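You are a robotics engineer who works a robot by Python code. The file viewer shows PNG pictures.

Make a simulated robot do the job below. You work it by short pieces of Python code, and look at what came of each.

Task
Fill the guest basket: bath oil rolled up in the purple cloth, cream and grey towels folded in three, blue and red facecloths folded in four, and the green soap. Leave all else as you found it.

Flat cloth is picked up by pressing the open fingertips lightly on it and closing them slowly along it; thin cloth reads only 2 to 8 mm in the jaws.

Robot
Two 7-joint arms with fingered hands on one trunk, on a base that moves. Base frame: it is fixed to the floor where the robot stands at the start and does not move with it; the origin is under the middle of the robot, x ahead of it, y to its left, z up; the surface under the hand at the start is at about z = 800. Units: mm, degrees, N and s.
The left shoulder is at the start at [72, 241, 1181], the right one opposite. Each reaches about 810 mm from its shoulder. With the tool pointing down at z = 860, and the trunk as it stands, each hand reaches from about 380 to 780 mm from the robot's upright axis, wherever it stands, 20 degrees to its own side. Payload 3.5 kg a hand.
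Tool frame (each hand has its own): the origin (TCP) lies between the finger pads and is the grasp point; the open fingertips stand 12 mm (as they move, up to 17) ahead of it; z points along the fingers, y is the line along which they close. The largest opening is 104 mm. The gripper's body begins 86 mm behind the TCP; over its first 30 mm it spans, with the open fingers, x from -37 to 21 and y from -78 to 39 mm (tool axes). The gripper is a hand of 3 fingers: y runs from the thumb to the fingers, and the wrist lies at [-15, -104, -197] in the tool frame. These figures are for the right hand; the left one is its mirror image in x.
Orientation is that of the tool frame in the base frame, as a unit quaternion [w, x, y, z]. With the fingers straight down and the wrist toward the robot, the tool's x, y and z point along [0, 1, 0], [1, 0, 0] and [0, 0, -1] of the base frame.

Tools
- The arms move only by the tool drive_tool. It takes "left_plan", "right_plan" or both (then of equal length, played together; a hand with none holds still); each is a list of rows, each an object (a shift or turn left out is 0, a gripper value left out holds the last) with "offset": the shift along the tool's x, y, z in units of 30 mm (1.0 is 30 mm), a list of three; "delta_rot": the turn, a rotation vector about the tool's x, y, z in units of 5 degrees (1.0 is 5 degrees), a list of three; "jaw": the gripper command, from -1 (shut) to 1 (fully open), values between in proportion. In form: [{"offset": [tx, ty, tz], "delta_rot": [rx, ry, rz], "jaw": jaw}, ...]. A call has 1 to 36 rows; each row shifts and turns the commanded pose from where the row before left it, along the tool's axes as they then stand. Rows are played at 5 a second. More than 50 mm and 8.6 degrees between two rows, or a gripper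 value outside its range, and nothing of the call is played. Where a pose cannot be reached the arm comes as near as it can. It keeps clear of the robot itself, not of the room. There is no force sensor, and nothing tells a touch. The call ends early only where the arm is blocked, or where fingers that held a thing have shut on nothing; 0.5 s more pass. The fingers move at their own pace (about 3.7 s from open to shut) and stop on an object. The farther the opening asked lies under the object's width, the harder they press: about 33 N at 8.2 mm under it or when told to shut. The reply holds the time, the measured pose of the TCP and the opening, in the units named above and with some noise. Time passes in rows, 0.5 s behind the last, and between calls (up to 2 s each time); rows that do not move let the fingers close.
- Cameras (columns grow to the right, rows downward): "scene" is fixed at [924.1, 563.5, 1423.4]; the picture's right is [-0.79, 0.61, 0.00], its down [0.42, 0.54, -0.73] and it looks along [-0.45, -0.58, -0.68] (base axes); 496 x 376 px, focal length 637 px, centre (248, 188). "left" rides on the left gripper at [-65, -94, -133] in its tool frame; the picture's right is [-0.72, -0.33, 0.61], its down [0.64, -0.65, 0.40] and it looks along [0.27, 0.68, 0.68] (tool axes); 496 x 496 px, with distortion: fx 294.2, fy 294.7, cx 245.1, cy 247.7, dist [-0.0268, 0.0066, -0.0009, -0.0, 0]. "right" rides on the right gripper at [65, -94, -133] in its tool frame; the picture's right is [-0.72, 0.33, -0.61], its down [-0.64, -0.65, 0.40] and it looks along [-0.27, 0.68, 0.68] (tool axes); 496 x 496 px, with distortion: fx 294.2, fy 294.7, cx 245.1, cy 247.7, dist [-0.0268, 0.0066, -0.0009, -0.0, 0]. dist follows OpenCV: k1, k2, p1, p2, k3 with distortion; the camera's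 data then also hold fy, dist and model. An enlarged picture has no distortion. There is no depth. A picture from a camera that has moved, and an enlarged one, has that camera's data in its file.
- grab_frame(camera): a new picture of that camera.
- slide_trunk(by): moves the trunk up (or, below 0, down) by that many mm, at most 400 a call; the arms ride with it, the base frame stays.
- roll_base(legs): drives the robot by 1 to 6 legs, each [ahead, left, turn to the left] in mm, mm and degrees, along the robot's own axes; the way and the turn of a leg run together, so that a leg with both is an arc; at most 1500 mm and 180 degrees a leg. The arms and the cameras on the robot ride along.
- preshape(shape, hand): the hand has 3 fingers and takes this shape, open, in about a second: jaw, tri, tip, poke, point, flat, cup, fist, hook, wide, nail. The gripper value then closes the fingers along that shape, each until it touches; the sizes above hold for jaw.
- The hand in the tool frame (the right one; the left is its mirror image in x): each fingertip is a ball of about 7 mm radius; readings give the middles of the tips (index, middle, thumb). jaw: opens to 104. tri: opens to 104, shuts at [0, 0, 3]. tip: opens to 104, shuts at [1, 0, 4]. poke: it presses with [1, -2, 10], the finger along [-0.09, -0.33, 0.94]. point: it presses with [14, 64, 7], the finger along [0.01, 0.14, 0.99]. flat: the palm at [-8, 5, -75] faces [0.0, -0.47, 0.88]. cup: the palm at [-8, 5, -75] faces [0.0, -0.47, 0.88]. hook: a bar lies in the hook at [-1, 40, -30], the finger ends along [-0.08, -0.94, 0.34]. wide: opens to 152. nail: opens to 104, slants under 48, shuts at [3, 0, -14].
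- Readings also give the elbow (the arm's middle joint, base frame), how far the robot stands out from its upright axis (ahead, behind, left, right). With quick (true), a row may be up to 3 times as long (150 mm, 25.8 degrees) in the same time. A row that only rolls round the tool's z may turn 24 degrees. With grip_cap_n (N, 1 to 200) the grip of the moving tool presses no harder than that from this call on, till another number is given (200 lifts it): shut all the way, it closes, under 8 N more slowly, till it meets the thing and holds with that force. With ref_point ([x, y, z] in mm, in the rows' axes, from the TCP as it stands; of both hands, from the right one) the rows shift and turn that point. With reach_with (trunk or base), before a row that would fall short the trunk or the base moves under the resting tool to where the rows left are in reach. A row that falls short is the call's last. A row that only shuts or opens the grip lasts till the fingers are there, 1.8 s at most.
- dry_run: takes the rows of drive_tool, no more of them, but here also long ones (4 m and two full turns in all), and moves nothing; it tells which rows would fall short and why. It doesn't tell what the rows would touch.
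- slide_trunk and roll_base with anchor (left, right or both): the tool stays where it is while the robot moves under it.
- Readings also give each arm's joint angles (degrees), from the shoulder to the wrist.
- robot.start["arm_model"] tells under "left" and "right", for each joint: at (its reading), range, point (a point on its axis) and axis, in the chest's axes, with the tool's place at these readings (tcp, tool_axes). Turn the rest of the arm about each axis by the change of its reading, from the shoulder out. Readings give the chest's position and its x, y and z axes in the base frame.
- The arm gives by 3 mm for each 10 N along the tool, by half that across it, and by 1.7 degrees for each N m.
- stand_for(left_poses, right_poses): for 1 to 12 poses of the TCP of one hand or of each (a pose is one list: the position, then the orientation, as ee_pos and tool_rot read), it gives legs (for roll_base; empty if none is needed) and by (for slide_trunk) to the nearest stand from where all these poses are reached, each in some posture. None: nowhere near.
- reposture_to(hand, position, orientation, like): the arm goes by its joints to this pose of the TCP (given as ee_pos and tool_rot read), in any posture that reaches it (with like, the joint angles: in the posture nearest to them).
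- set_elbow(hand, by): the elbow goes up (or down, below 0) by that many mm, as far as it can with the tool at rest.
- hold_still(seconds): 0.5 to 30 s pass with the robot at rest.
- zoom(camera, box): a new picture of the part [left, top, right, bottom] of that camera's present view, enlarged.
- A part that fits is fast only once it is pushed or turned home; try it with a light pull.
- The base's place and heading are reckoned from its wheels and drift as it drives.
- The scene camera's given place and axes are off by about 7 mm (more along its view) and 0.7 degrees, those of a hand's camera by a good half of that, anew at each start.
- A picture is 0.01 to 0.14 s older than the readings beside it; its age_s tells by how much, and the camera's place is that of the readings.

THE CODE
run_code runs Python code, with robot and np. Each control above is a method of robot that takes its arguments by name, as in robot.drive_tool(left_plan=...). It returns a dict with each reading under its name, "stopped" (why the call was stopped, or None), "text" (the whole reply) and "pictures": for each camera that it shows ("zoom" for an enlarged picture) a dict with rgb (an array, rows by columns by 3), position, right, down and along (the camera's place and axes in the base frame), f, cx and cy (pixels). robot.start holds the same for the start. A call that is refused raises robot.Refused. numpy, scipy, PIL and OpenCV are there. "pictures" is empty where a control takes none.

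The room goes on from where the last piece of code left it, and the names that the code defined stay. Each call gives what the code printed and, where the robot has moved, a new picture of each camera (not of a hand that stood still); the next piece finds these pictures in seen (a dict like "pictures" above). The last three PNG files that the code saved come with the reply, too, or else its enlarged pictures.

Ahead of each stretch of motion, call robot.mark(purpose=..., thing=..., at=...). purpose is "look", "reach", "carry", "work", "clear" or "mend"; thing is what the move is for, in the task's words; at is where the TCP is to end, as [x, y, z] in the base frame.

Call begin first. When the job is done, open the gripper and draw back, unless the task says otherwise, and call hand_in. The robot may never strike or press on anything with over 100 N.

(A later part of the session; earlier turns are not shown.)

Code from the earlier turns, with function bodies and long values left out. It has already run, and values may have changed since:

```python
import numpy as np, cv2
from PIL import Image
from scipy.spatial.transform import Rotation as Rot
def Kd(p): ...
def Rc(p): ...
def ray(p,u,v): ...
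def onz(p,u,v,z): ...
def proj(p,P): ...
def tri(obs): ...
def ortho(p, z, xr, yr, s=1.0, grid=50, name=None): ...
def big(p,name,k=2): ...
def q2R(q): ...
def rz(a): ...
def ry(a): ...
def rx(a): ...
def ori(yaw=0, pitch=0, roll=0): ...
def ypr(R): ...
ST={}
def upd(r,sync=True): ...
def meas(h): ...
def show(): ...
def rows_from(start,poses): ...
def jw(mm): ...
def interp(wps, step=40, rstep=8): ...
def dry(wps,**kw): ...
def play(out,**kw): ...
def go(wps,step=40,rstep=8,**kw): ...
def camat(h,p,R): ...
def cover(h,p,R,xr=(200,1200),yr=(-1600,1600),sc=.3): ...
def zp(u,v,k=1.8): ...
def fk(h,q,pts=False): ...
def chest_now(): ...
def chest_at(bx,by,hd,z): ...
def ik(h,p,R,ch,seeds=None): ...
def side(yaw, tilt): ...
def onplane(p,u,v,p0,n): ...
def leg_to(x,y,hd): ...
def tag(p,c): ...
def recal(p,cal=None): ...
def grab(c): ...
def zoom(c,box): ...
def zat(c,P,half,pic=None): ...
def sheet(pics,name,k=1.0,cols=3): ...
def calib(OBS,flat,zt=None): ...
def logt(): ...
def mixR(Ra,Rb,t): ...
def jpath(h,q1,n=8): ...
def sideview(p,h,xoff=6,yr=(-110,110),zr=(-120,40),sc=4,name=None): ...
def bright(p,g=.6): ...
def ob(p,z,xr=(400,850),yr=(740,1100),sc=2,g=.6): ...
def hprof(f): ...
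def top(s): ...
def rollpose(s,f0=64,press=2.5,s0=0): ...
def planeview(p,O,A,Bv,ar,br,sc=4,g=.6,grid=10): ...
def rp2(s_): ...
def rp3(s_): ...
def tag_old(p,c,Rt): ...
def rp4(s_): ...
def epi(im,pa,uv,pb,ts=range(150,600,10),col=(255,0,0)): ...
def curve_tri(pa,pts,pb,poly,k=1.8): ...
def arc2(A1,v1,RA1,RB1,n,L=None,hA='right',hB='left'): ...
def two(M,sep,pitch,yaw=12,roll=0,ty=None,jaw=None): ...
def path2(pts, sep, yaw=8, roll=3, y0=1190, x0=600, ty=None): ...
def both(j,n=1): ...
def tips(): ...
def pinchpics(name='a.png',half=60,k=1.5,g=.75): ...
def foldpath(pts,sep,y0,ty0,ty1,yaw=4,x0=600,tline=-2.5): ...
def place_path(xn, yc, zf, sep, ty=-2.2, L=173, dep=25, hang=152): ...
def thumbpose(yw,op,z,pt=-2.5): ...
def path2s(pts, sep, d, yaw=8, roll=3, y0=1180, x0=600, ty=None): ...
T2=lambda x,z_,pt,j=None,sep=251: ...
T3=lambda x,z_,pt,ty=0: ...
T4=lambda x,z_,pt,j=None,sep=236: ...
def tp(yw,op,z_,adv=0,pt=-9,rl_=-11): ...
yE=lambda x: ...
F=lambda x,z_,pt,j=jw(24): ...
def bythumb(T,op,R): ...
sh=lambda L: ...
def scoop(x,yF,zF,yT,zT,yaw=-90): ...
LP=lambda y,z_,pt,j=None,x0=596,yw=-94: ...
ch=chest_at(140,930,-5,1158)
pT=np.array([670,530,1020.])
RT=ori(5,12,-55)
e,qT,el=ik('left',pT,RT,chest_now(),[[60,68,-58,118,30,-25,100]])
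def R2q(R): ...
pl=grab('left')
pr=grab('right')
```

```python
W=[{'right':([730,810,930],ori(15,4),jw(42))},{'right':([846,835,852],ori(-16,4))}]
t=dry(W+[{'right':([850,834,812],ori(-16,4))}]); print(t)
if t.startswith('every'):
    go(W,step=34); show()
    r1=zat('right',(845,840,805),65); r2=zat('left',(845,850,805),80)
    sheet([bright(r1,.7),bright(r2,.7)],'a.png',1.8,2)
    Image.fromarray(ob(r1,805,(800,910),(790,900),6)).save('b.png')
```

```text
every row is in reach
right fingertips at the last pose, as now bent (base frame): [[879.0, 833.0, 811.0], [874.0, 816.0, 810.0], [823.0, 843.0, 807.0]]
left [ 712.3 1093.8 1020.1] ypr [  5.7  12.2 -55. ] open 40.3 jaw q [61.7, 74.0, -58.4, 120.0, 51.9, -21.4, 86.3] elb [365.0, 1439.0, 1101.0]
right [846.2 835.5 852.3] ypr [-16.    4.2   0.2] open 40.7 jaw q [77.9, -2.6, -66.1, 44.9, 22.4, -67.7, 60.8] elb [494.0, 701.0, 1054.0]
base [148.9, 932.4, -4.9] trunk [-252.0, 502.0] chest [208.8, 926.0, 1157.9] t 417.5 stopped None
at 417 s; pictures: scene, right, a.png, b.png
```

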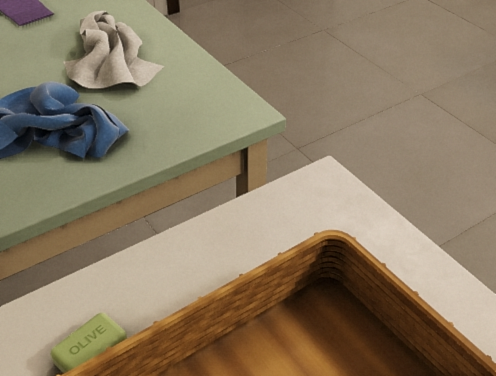

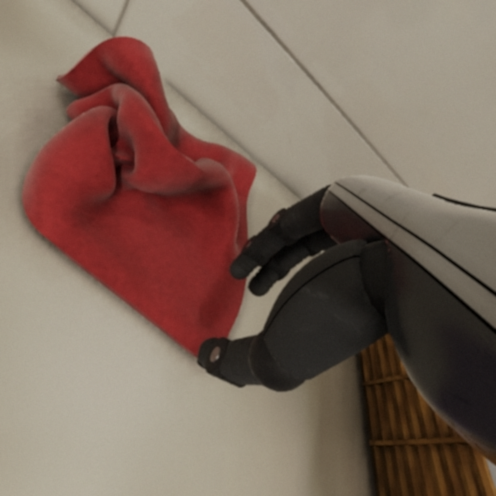

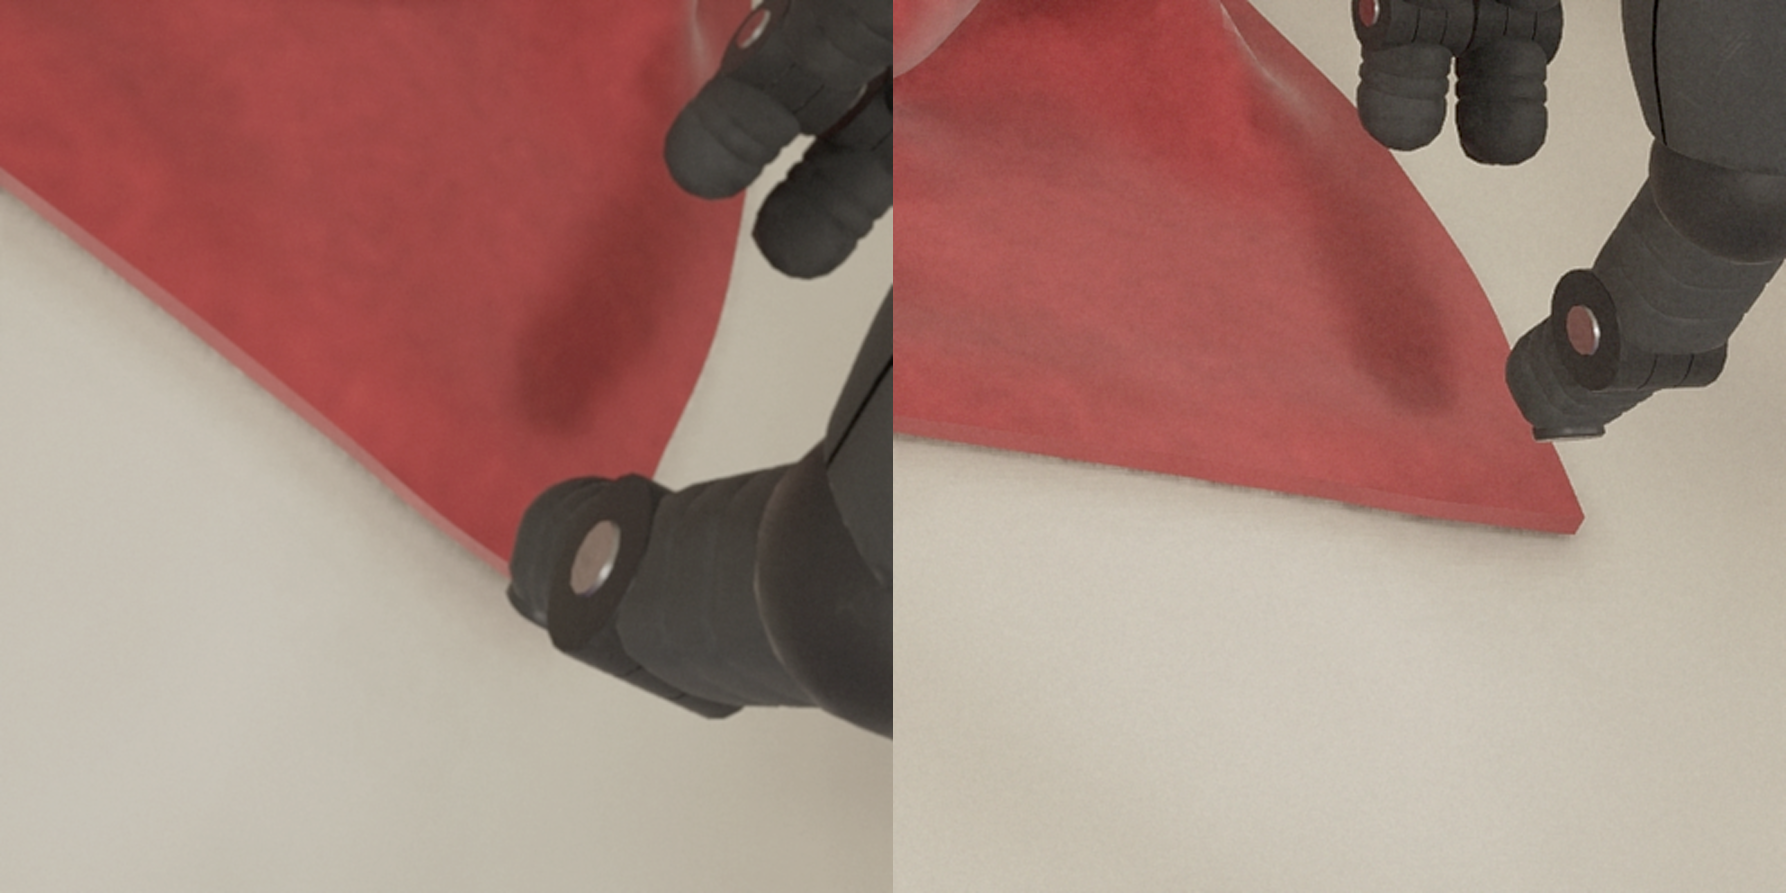

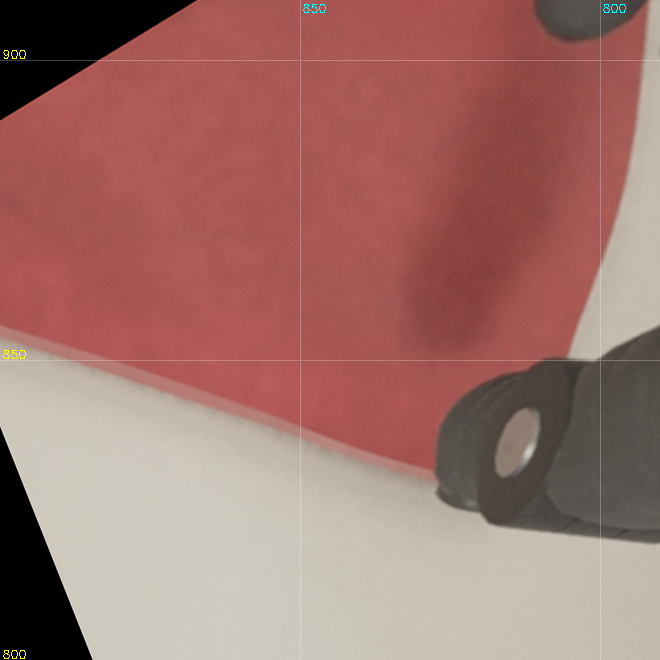

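```python
n=np.array([np.cos(np.radians(-16.5)),np.sin(np.radians(-16.5)),0]); P=np.array([834.2,836,0])+18*n; R=ori(-16.5,4.5)
robot.mark(purpose='reach',thing='red facecloth',at=[float(P[0]),float(P[1]),812])
go([{'right':(P+[0,0,824],R),'step':16},{'right':(P+[0,0,812.6],R),'step':6}]); print(meas('right')[0]); tips()
r0=zat('left',(845,840,810),70)
go([{'right':(P+n*1.5+[0,0,812.3],None,jw(35))},{'right':(P+n*3+[0,0,812.3],None,jw(28))},{'right':(None,None,-1)},{'right':(None,None,-1),'n':2}],grip_cap_n=16); print(meas('right')[0]); tips()
r1=zat('right',meas('right')[0],60); r2=zat('left',(845,840,810),70)
sheet([bright(r0,.7),bright(r2,.7),bright(r1,.7)],'a.png',1.3,3)
```

```text
[851.8 831.5 814.4]
L 40.3 [[-5.2, 28.2, 4.0], [10.4, 28.6, 3.8], [0.6, -28.8, 3.1]] R 41.0 [[6.0, 27.9, 3.4], [-10.6, 28.0, 3.7], [0.1, -29.0, 2.7]]
[854.6 830.6 813.7]
L 40.3 [[-5.2, 28.2, 4.0], [10.4, 28.6, 3.8], [0.6, -28.8, 3.1]] R 14.1 [[5.9, 11.4, 3.2], [-11.0, 11.5, 3.1], [2.3, -5.4, -0.1]]
at 420 s; pictures: scene, right, a.png
```

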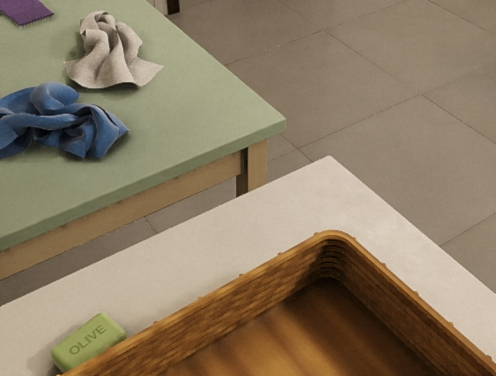

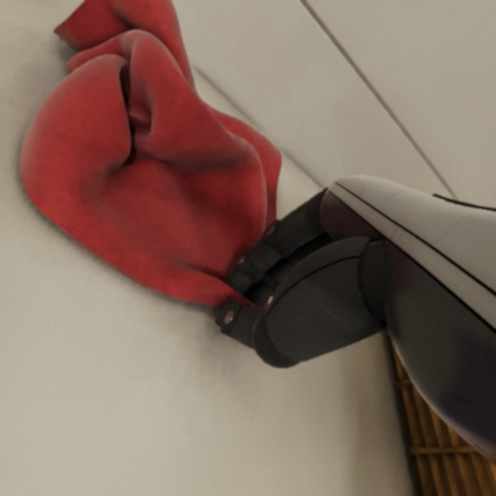

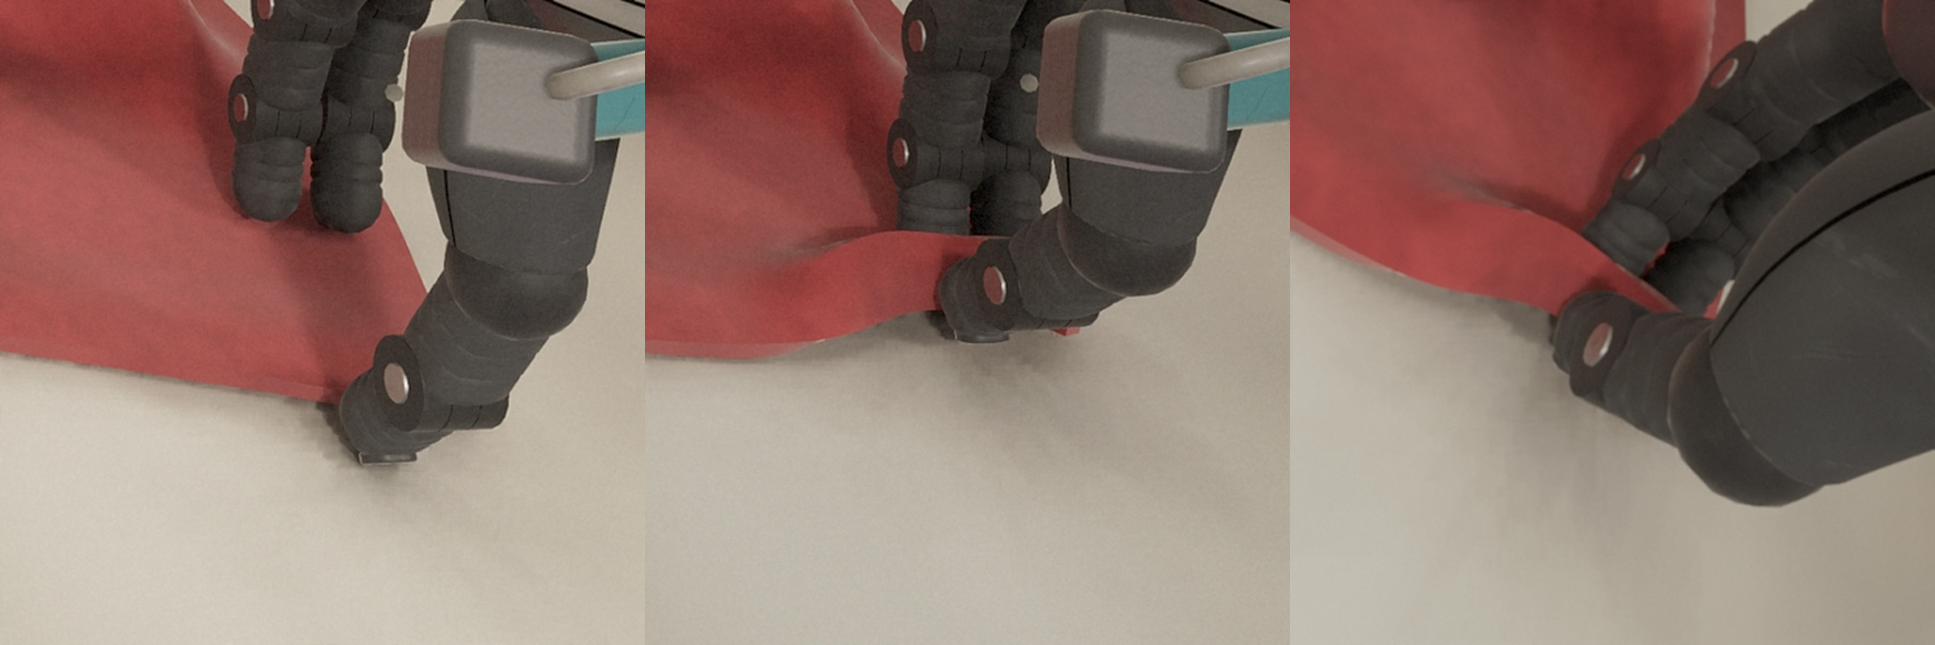

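```python
robot.mark(purpose='carry',thing='red facecloth',at=[745,840,1165])
W=[{'right':([853,831,828],ori(-16,4)),'step':8},{'right':([835,835,900],ori(-10,5,3)),'step':20},{'right':([790,840,1030],ori(0,6,8))},{'right':([745,840,1165],ori(6,6,12))}]
t=dry(W); print(t[:200])
if t.startswith('every'):
    go(W,step=28); show(); tips()
    v1=zat('left',(760,870,940),190); v1r=zat('right',(760,870,900),150)
    sheet([bright(v1,.7),bright(v1r,.7)],'a.png',1.9,2)
```

```text
every row is in reach
right fingertips at the last pose, as now bent (base frame): [[755.0, 847.0, 1165.0], [758.0, 831.0, 1162.0], [739.0, 841.0, 1165.0]]
left [ 712.3 1094.  1020.2] ypr [  5.7  12.2 -55. ] open 40.3 jaw q [61.7, 74.1, -58.3, 120.1, 51.9, -21.5, 86.3] elb [365.0, 1439.0, 1100.0]
right [ 744.8  839.2 1166. ] ypr [ 6.   6.3 12.1] open 7.6 jaw q [104.9, 20.7, -60.1, 84.9, 64.5, -86.1, 51.7] elb [489.0, 578.0, 1194.0]
base [148.9, 932.5, -4.9] trunk [-252.0, 502.0] chest [208.9, 926.1, 1157.4] t 424.3 stopped None
L 40.3 [[-5.2, 28.2, 4.0], [10.4, 28.6, 3.8], [0.6, -28.8, 3.1]] R 7.6 [[5.0, 10.8, 3.4], [-10.3, 9.5, 2.6], [3.3, -5.9, 0.3]]
at 425 s; pictures: scene, right, a.png
```

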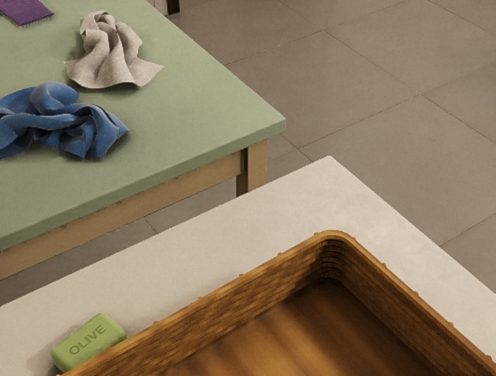

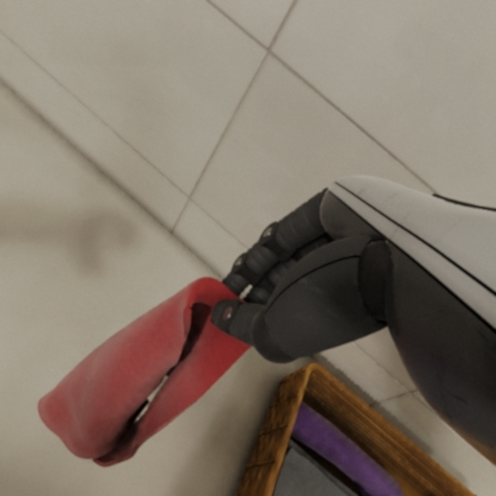

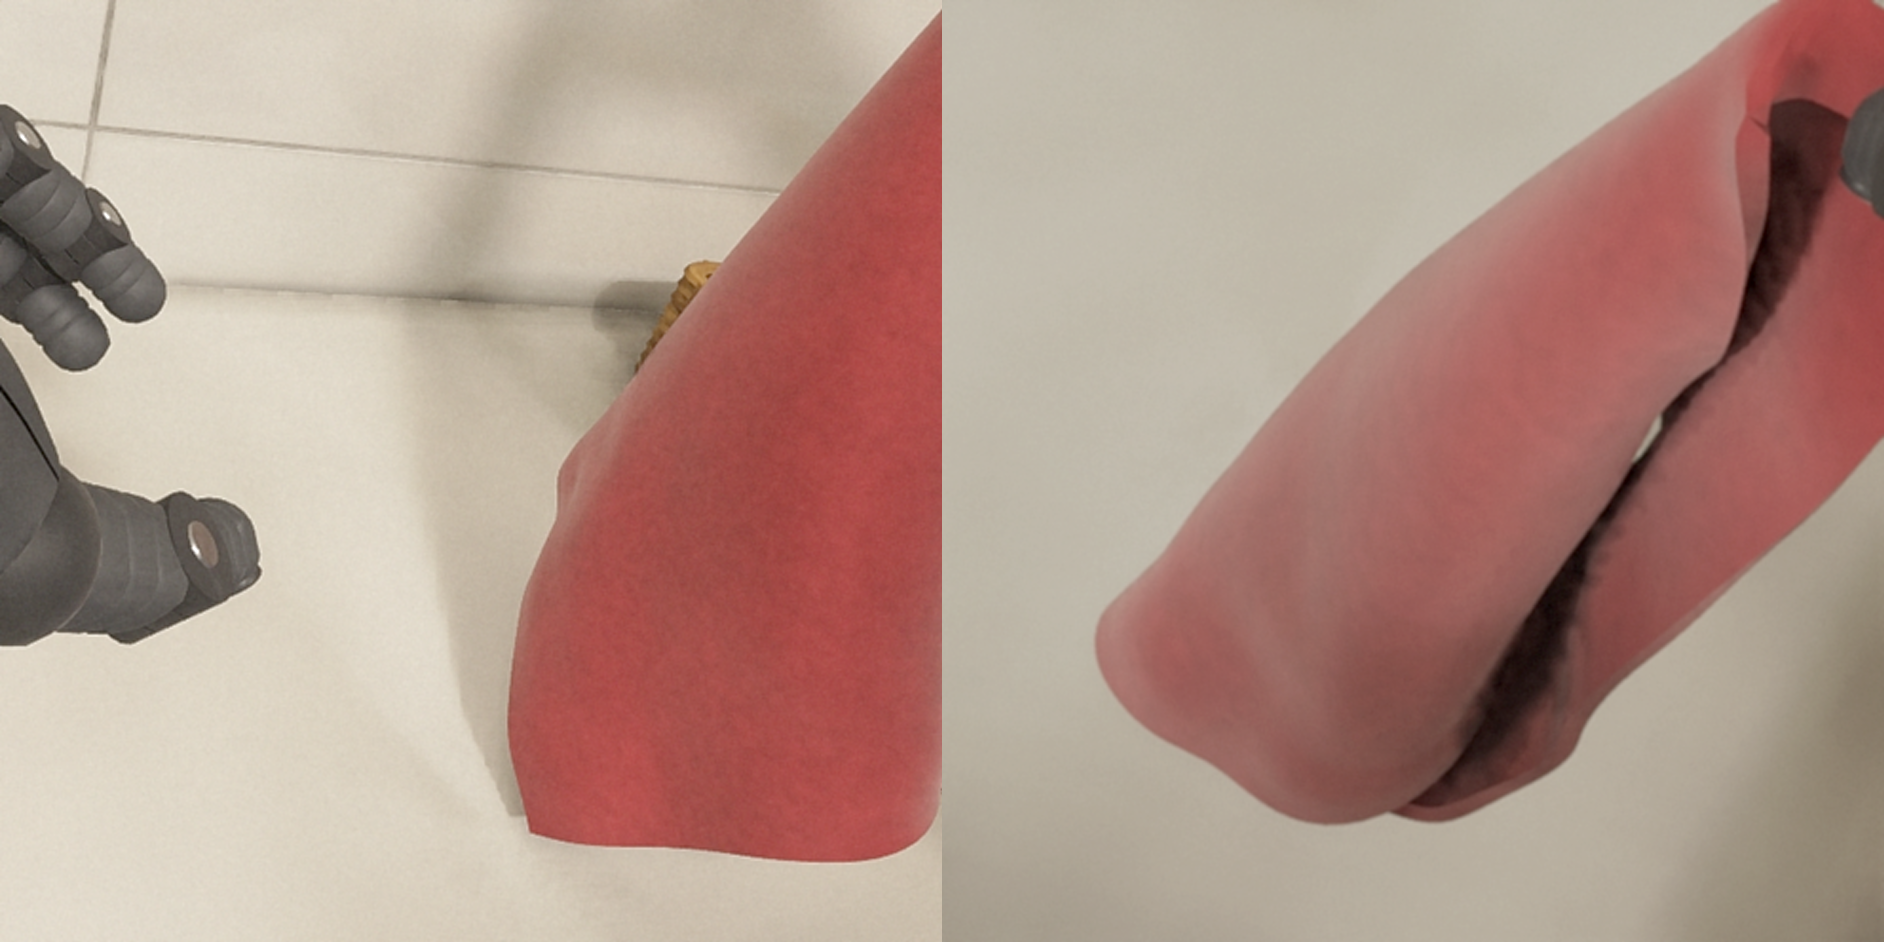

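```python
pl=grab('left'); pr=grab('right'); zr=zoom('right',[20,250,266,496]); zl=zoom('left',[246,100,496,350]); zl2=zoom('left',[300,300,496,496])
sheet([bright(pl,.7),bright(zr,.6),bright(zl,.7),bright(zl2,.7)],'a.png',1.8,2)
print(pl['position'],pr['position'])
print([onz(v1,*zp(530,832,1.9),z_).round() for z_ in (802,815,830,850,900)])
```

```text
[ 583.20535174 1154.49433085 1127.18470356] [ 635.90141063  864.28404342 1297.29551866]
[array([721., 903., 802.]), array([715., 913., 815.]), array([709., 925., 830.]), array([700., 940., 850.]), array([679., 979., 900.])]
at 428 s; pictures: a.png
```

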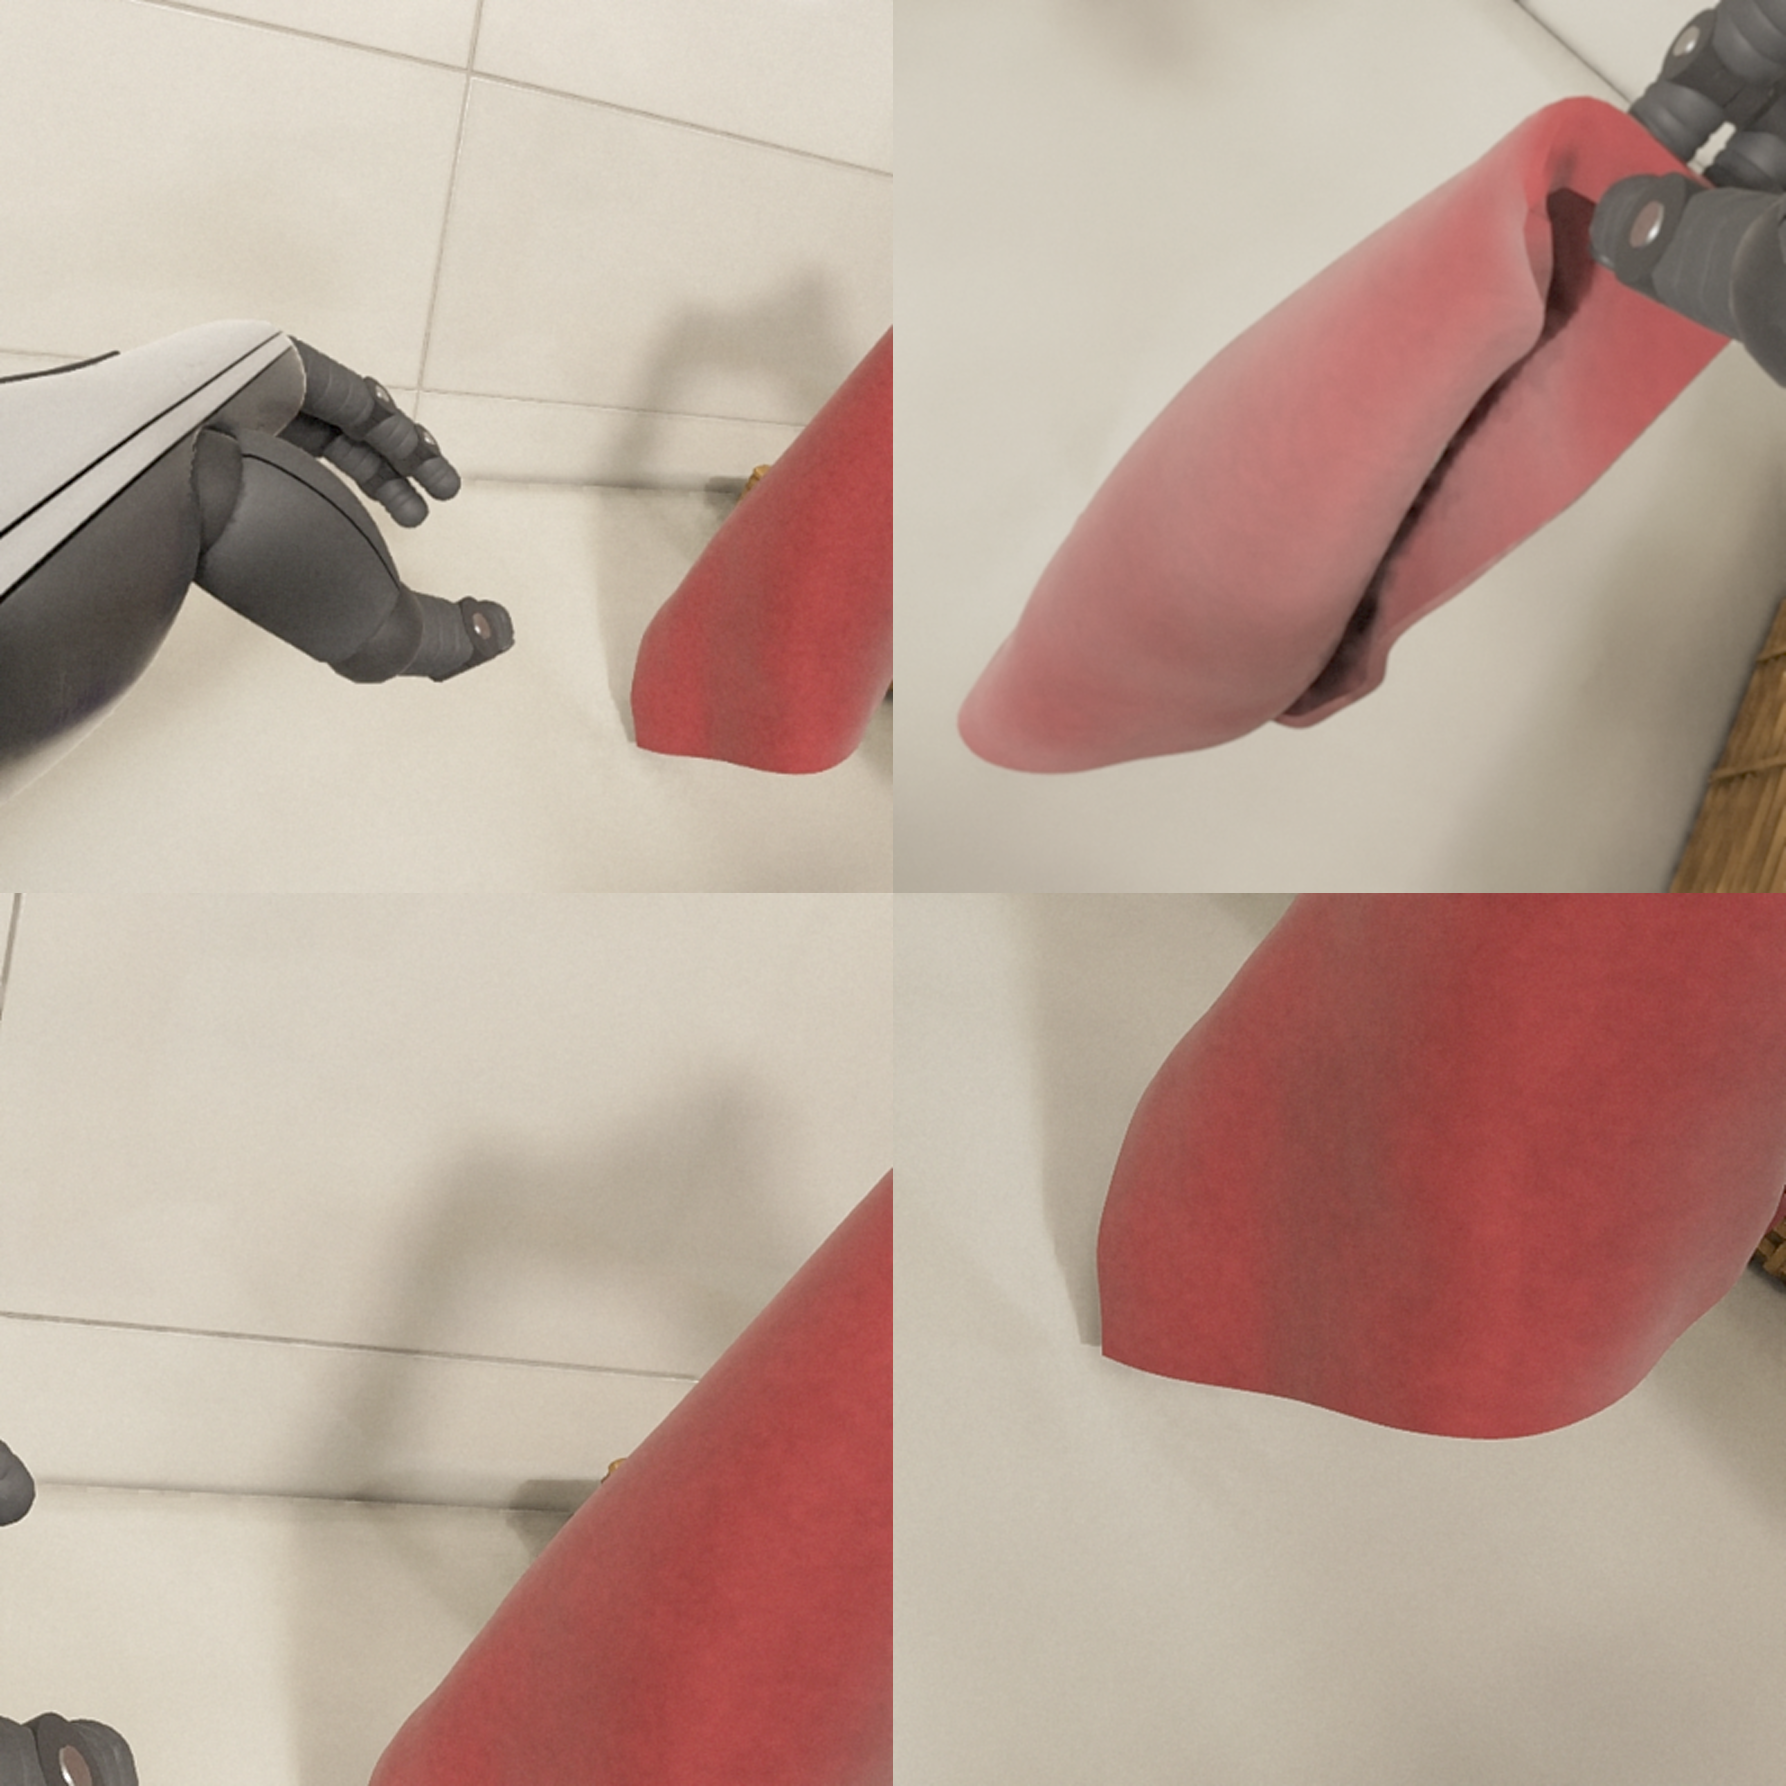

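```python
Image.fromarray(np.hstack([ob(zr,900,(640,900),(740,960),3.5),ob(zr,1000,(640,900),(740,960),3.5)])).save('b.png')
for z in (1158,1230,1290):
    ch=chest_at(148.9,932.5,-4.9,z)
    for p,R in (((740,860,1185),ori(-60,6,12)),((740,880,1185),ori(-90,6,12)),((720,900,1185),ori(-90,0,25)),((700,900,1185),ori(-115,0,20))):
        e,q,el=ik('right',np.array(p)+[0,0,0],R,ch,[ST['right_joint angles'],[100,10,-70,80,60,-80,140]]); print(z,p,ypr(R),e,q)
    for p,R in (((690,920,915),ori(45,0,-80)),((690,920,915),ori(70,0,-80)),((690,920,915),ori(90,0,-70))):
        e,q,el=ik('left',p,R,ch,[ST['left_joint angles'],[30,20,-50,110,-40,-40,140]]); print('   L',p,ypr(R),e,q,el)
```

```text
1158 (740, 860, 1185) [-60.   6.  12.] 0.0 [ 135.   -5. -104.   59.   84. -102.  113.]
1158 (740, 880, 1185) [-90.   6.  12.] 25.6 [ 133.  -21. -113.   33.   93. -113.  126.]
1158 (720, 900, 1185) [-90.  -0.  25.] 0.0 [ 135.  -19. -107.   43.   91. -112.  143.]
1158 (700, 900, 1185) [-115.   -0.   20.] 38.1 [ 142.  -21. -123.   43.  119. -113.  159.]
   L (690, 920, 915) [ 45.  -0. -80.] 0.0 [ 18.  12. -45. 114. -48. -55. 142.] [ 317. 1203.  861.]
   L (690, 920, 915) [ 70.  -0. -80.] 0.0 [ 24.  -1. -54. 100. -67. -83. 153.] [ 338. 1127.  867.]
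   L (690, 920, 915) [ 90.  -0. -70.] 0.0 [  30.  -18.  -49.   84.  -73. -101.  149.] [ 353. 1043.  897.]
1230 (740, 860, 1185) [-60.   6.  12.] 0.0 [ 120.   -4. -100.   61.   72. -101.  117.]
1230 (740, 880, 1185) [-90.   6.  12.] 22.6 [ 116.  -21. -100.   31.   73. -113.  128.]
1230 (720, 900, 1185) [-90.  -0.  25.] 0.0 [ 122.  -18. -106.   46.   83. -108.  147.]
1230 (700, 900, 1185) [-115.   -0.   20.] 32.5 [ 125.  -21. -116.   40.  104. -113.  163.]
   L (690, 920, 915) [ 45.  -0. -80.] 0.0 [ 15.  10. -45.  97. -59. -45. 157.] [ 293. 1196.  934.]
   L (690, 920, 915) [ 70.  -0. -80.] 0.0 [ 18.  -5. -48.  83. -75. -72. 166.] [ 300. 1112.  940.]
   L (690, 920, 915) [ 90.  -0. -70.] 0.0 [ 29. -17. -49.  67. -68. -96. 165.] [ 342. 1047.  976.]
1290 (740, 860, 1185) [-60.   6.  12.] 0.0 [ 108.   -4.  -97.   60.   63. -100.  118.]
1290 (740, 880, 1185) [-90.   6.  12.] 23.1 [ 103.  -21.  -90.   30.   56. -112.  128.]
1290 (720, 900, 1185) [-90.  -0.  25.] 0.0 [ 110.  -18. -104.   45.   74. -107.  150.]
1290 (700, 900, 1185) [-115.   -0.   20.] 30.4 [ 111.  -21. -108.   37.   90. -113.  164.]
   L (690, 920, 915) [ 45.  -0. -80.] 0.0 [  7.  -3. -27.  80. -85. -25. 170.] [ 247. 1134.  990.]
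   L (690, 920, 915) [ 70.  -0. -80.] 15.4 [ 10. -16. -30.  71. -90. -55. 170.] [ 256. 1069. 1006.]
   L (690, 920, 915) [ 90.  -0. -70.] 14.4 [ 25. -21. -39.  55. -75. -84. 170.] [ 315. 1034. 1039.]
at 428 s; pictures: b.png
```

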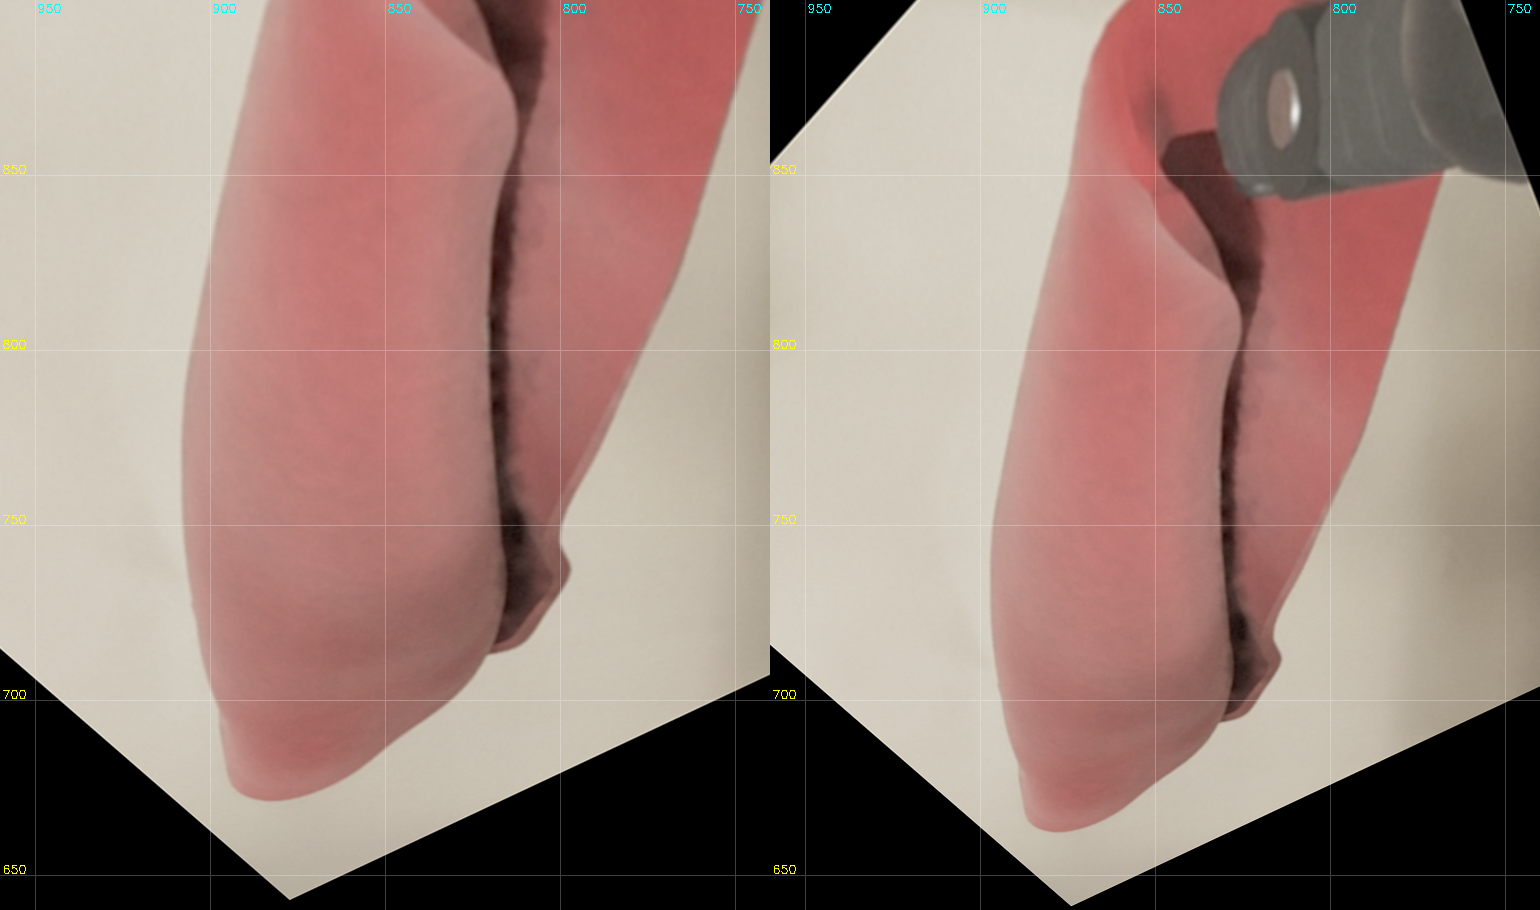

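```python
ps=grab('scene');pl=grab('left');pr=grab('right')
for n,p in(('s',ps),('l',pl),('r',pr)):
    Image.fromarray(cv2.resize(bright(p,.7),None,fx=1.8,fy=1.8,interpolation=cv2.INTER_CUBIC)).save(n+'.png')
    print(n,np.round(p['position']),np.round(p['along'],2))
print(proj(ps,np.array([[721,903,805.],[745,839,1166]])))
```

```text
s [ 924.  564. 1423.] [-0.45 -0.58 -0.68]
l [ 583. 1154. 1127.] [ 0.83 -0.32 -0.45]
r [ 636.  864. 1297.] [ 0.77 -0.05 -0.64]
[[ 987.80808608 1290.61938473]
 [2281.3475935  1899.62201587]]
at 431 s; pictures: s.png, l.png, r.png
```

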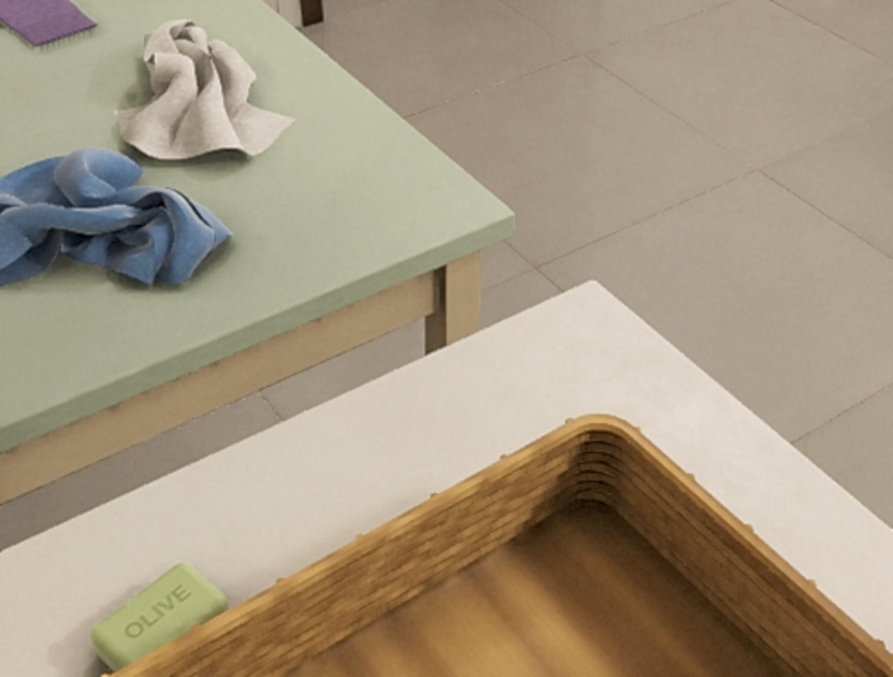

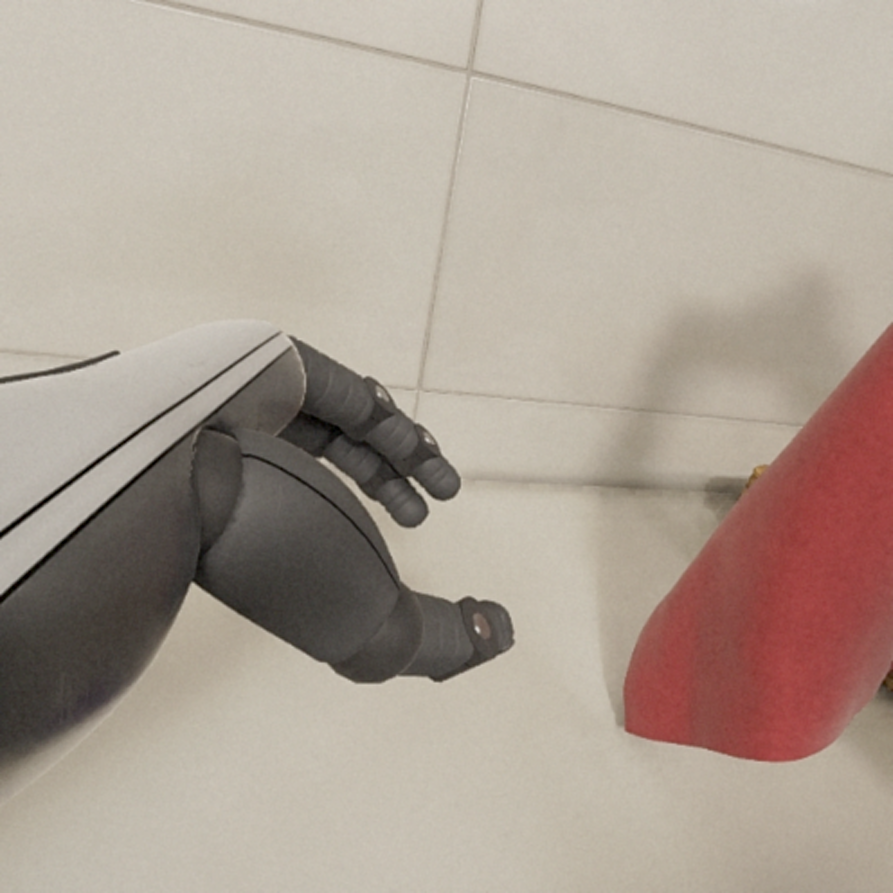

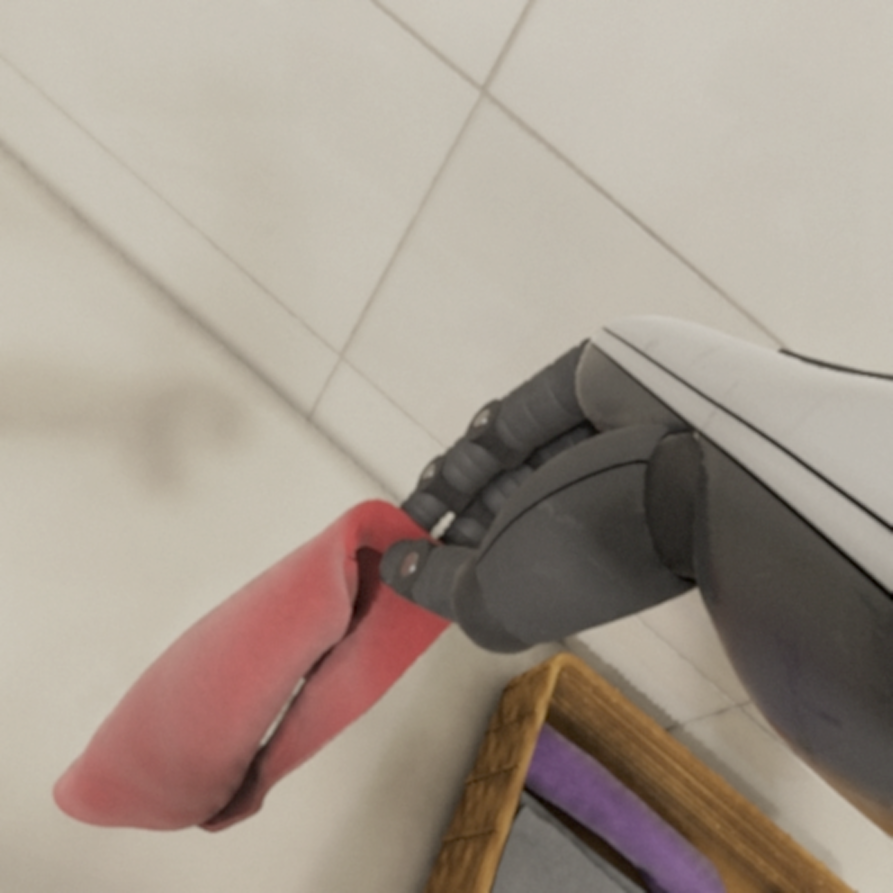

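```python
ch=chest_at(148.9,932.5,-4.9,1228)
print(ch[0], chest_now()[0])
for p,o in [((720,880,1255),(-90,0,25)),((720,850,1255),(-90,0,15)),((700,820,1255),(-100,0,15)),((700,860,1255),(-110,0,30)),((700,860,1255),(-90,0,0)),((680,780,1255),(-110,0,10))]:
    print('R',p,o,ik('right',np.array(p,float),ori(*o),ch))
for p,o in [((620,930,960),(70,0,-80)),((690,890,960),(70,0,-80)),((690,890,960),(90,0,-80)),((690,890,960),(110,0,-80)),((690,860,960),(60,0,-80)),((690,860,960),(90,0,-60)),((690,860,960),(110,0,-60)),((690,860,960),(130,0,-70))]:
    print('L',p,o,ik('left',np.array(p,float),ori(*o),ch))
```

```text
[ 184.61008462  929.43856581 1228.        ] [ 208.9  926.1 1157.4]
R (720, 880, 1255) (-90, 0, 25) (0.0, array([ 129.,  -18., -106.,   38.,   86., -111.,  137.]), array([ 432.,  788., 1367.]))
R (720, 850, 1255) (-90, 0, 15) (1.9, array([ 127.,  -21., -113.,   24.,   92., -113.,  121.]), array([ 433.,  800., 1357.]))
R (700, 820, 1255) (-100, 0, 15) (0.0, array([ 134.,  -18., -130.,   33.,  113., -113.,  131.]), array([ 426.,  782., 1382.]))
R (700, 860, 1255) (-110, 0, 30) (8.1, array([ 134.,  -21., -123.,   40.,  105., -113.,  156.]), array([ 419.,  799., 1381.]))
R (700, 860, 1255) (-90, 0, 0) (27.6, array([ 133.,  -21., -131.,   28.,  118., -113.,  115.]), array([ 425.,  796., 1374.]))
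R (680, 780, 1255) (-110, 0, 10) (4.6, array([ 139.,  -16., -145.,   39.,  131., -113.,  134.]), array([ 418.,  766., 1402.]))
L (620, 930, 960) (70, 0, -80) (0.0, array([ -5., -15., -38., 104., -91., -58., 153.]), array([ 184., 1073.,  941.]))
L (690, 890, 960) (70, 0, -80) (0.0, array([ 19., -11., -47.,  86., -76., -73., 158.]), array([ 301., 1080.,  946.]))
L (690, 890, 960) (90, 0, -80) (0.0, array([ 34., -20., -54.,  62., 109., 100.,  -8.]), array([ 356., 1029.,  990.]))
L (690, 890, 960) (110, 0, -80) (45.8, array([  41.,  -21.,  -57.,   59.,  -62., -113.,  170.]), array([ 380., 1023., 1009.]))
L (690, 860, 960) (60, 0, -80) (0.0, array([ 18., -10., -47.,  88., -72., -63., 155.]), array([ 298., 1088.,  943.]))
L (690, 860, 960) (90, 0, -60) (2.0, array([  50.,  -21.,  -65.,   60.,  -36., -113.,  164.]), array([ 409., 1019., 1037.]))
L (690, 860, 960) (110, 0, -60) (44.6, array([  85.,  -21., -111.,   54.,   48., -113., -153.]), array([ 477., 1012., 1162.]))
L (690, 860, 960) (130, 0, -70) (97.5, array([  88.,  -21., -115.,   52.,   60., -113., -138.]), array([ 480., 1013., 1173.]))
at 431 s; pictures: none, as the robot has not moved
```

```python
z1=zoom('right',[20,330,200,490]); Image.fromarray(cv2.resize(bright(z1,.6),None,fx=1.8,fy=1.8,interpolation=cv2.INTER_CUBIC)).save('a.png')
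z2=zoom('right',[140,260,280,400]); Image.fromarray(cv2.resize(bright(z2,.55),None,fx=1.8,fy=1.8,interpolation=cv2.INTER_CUBIC)).save('b.png')
Image.fromarray(ob(pr,900,(620,860),(740,980),sc=3.5)).save('c.png')
```

```text
at 431 s; pictures: a.png, b.png, c.png
```

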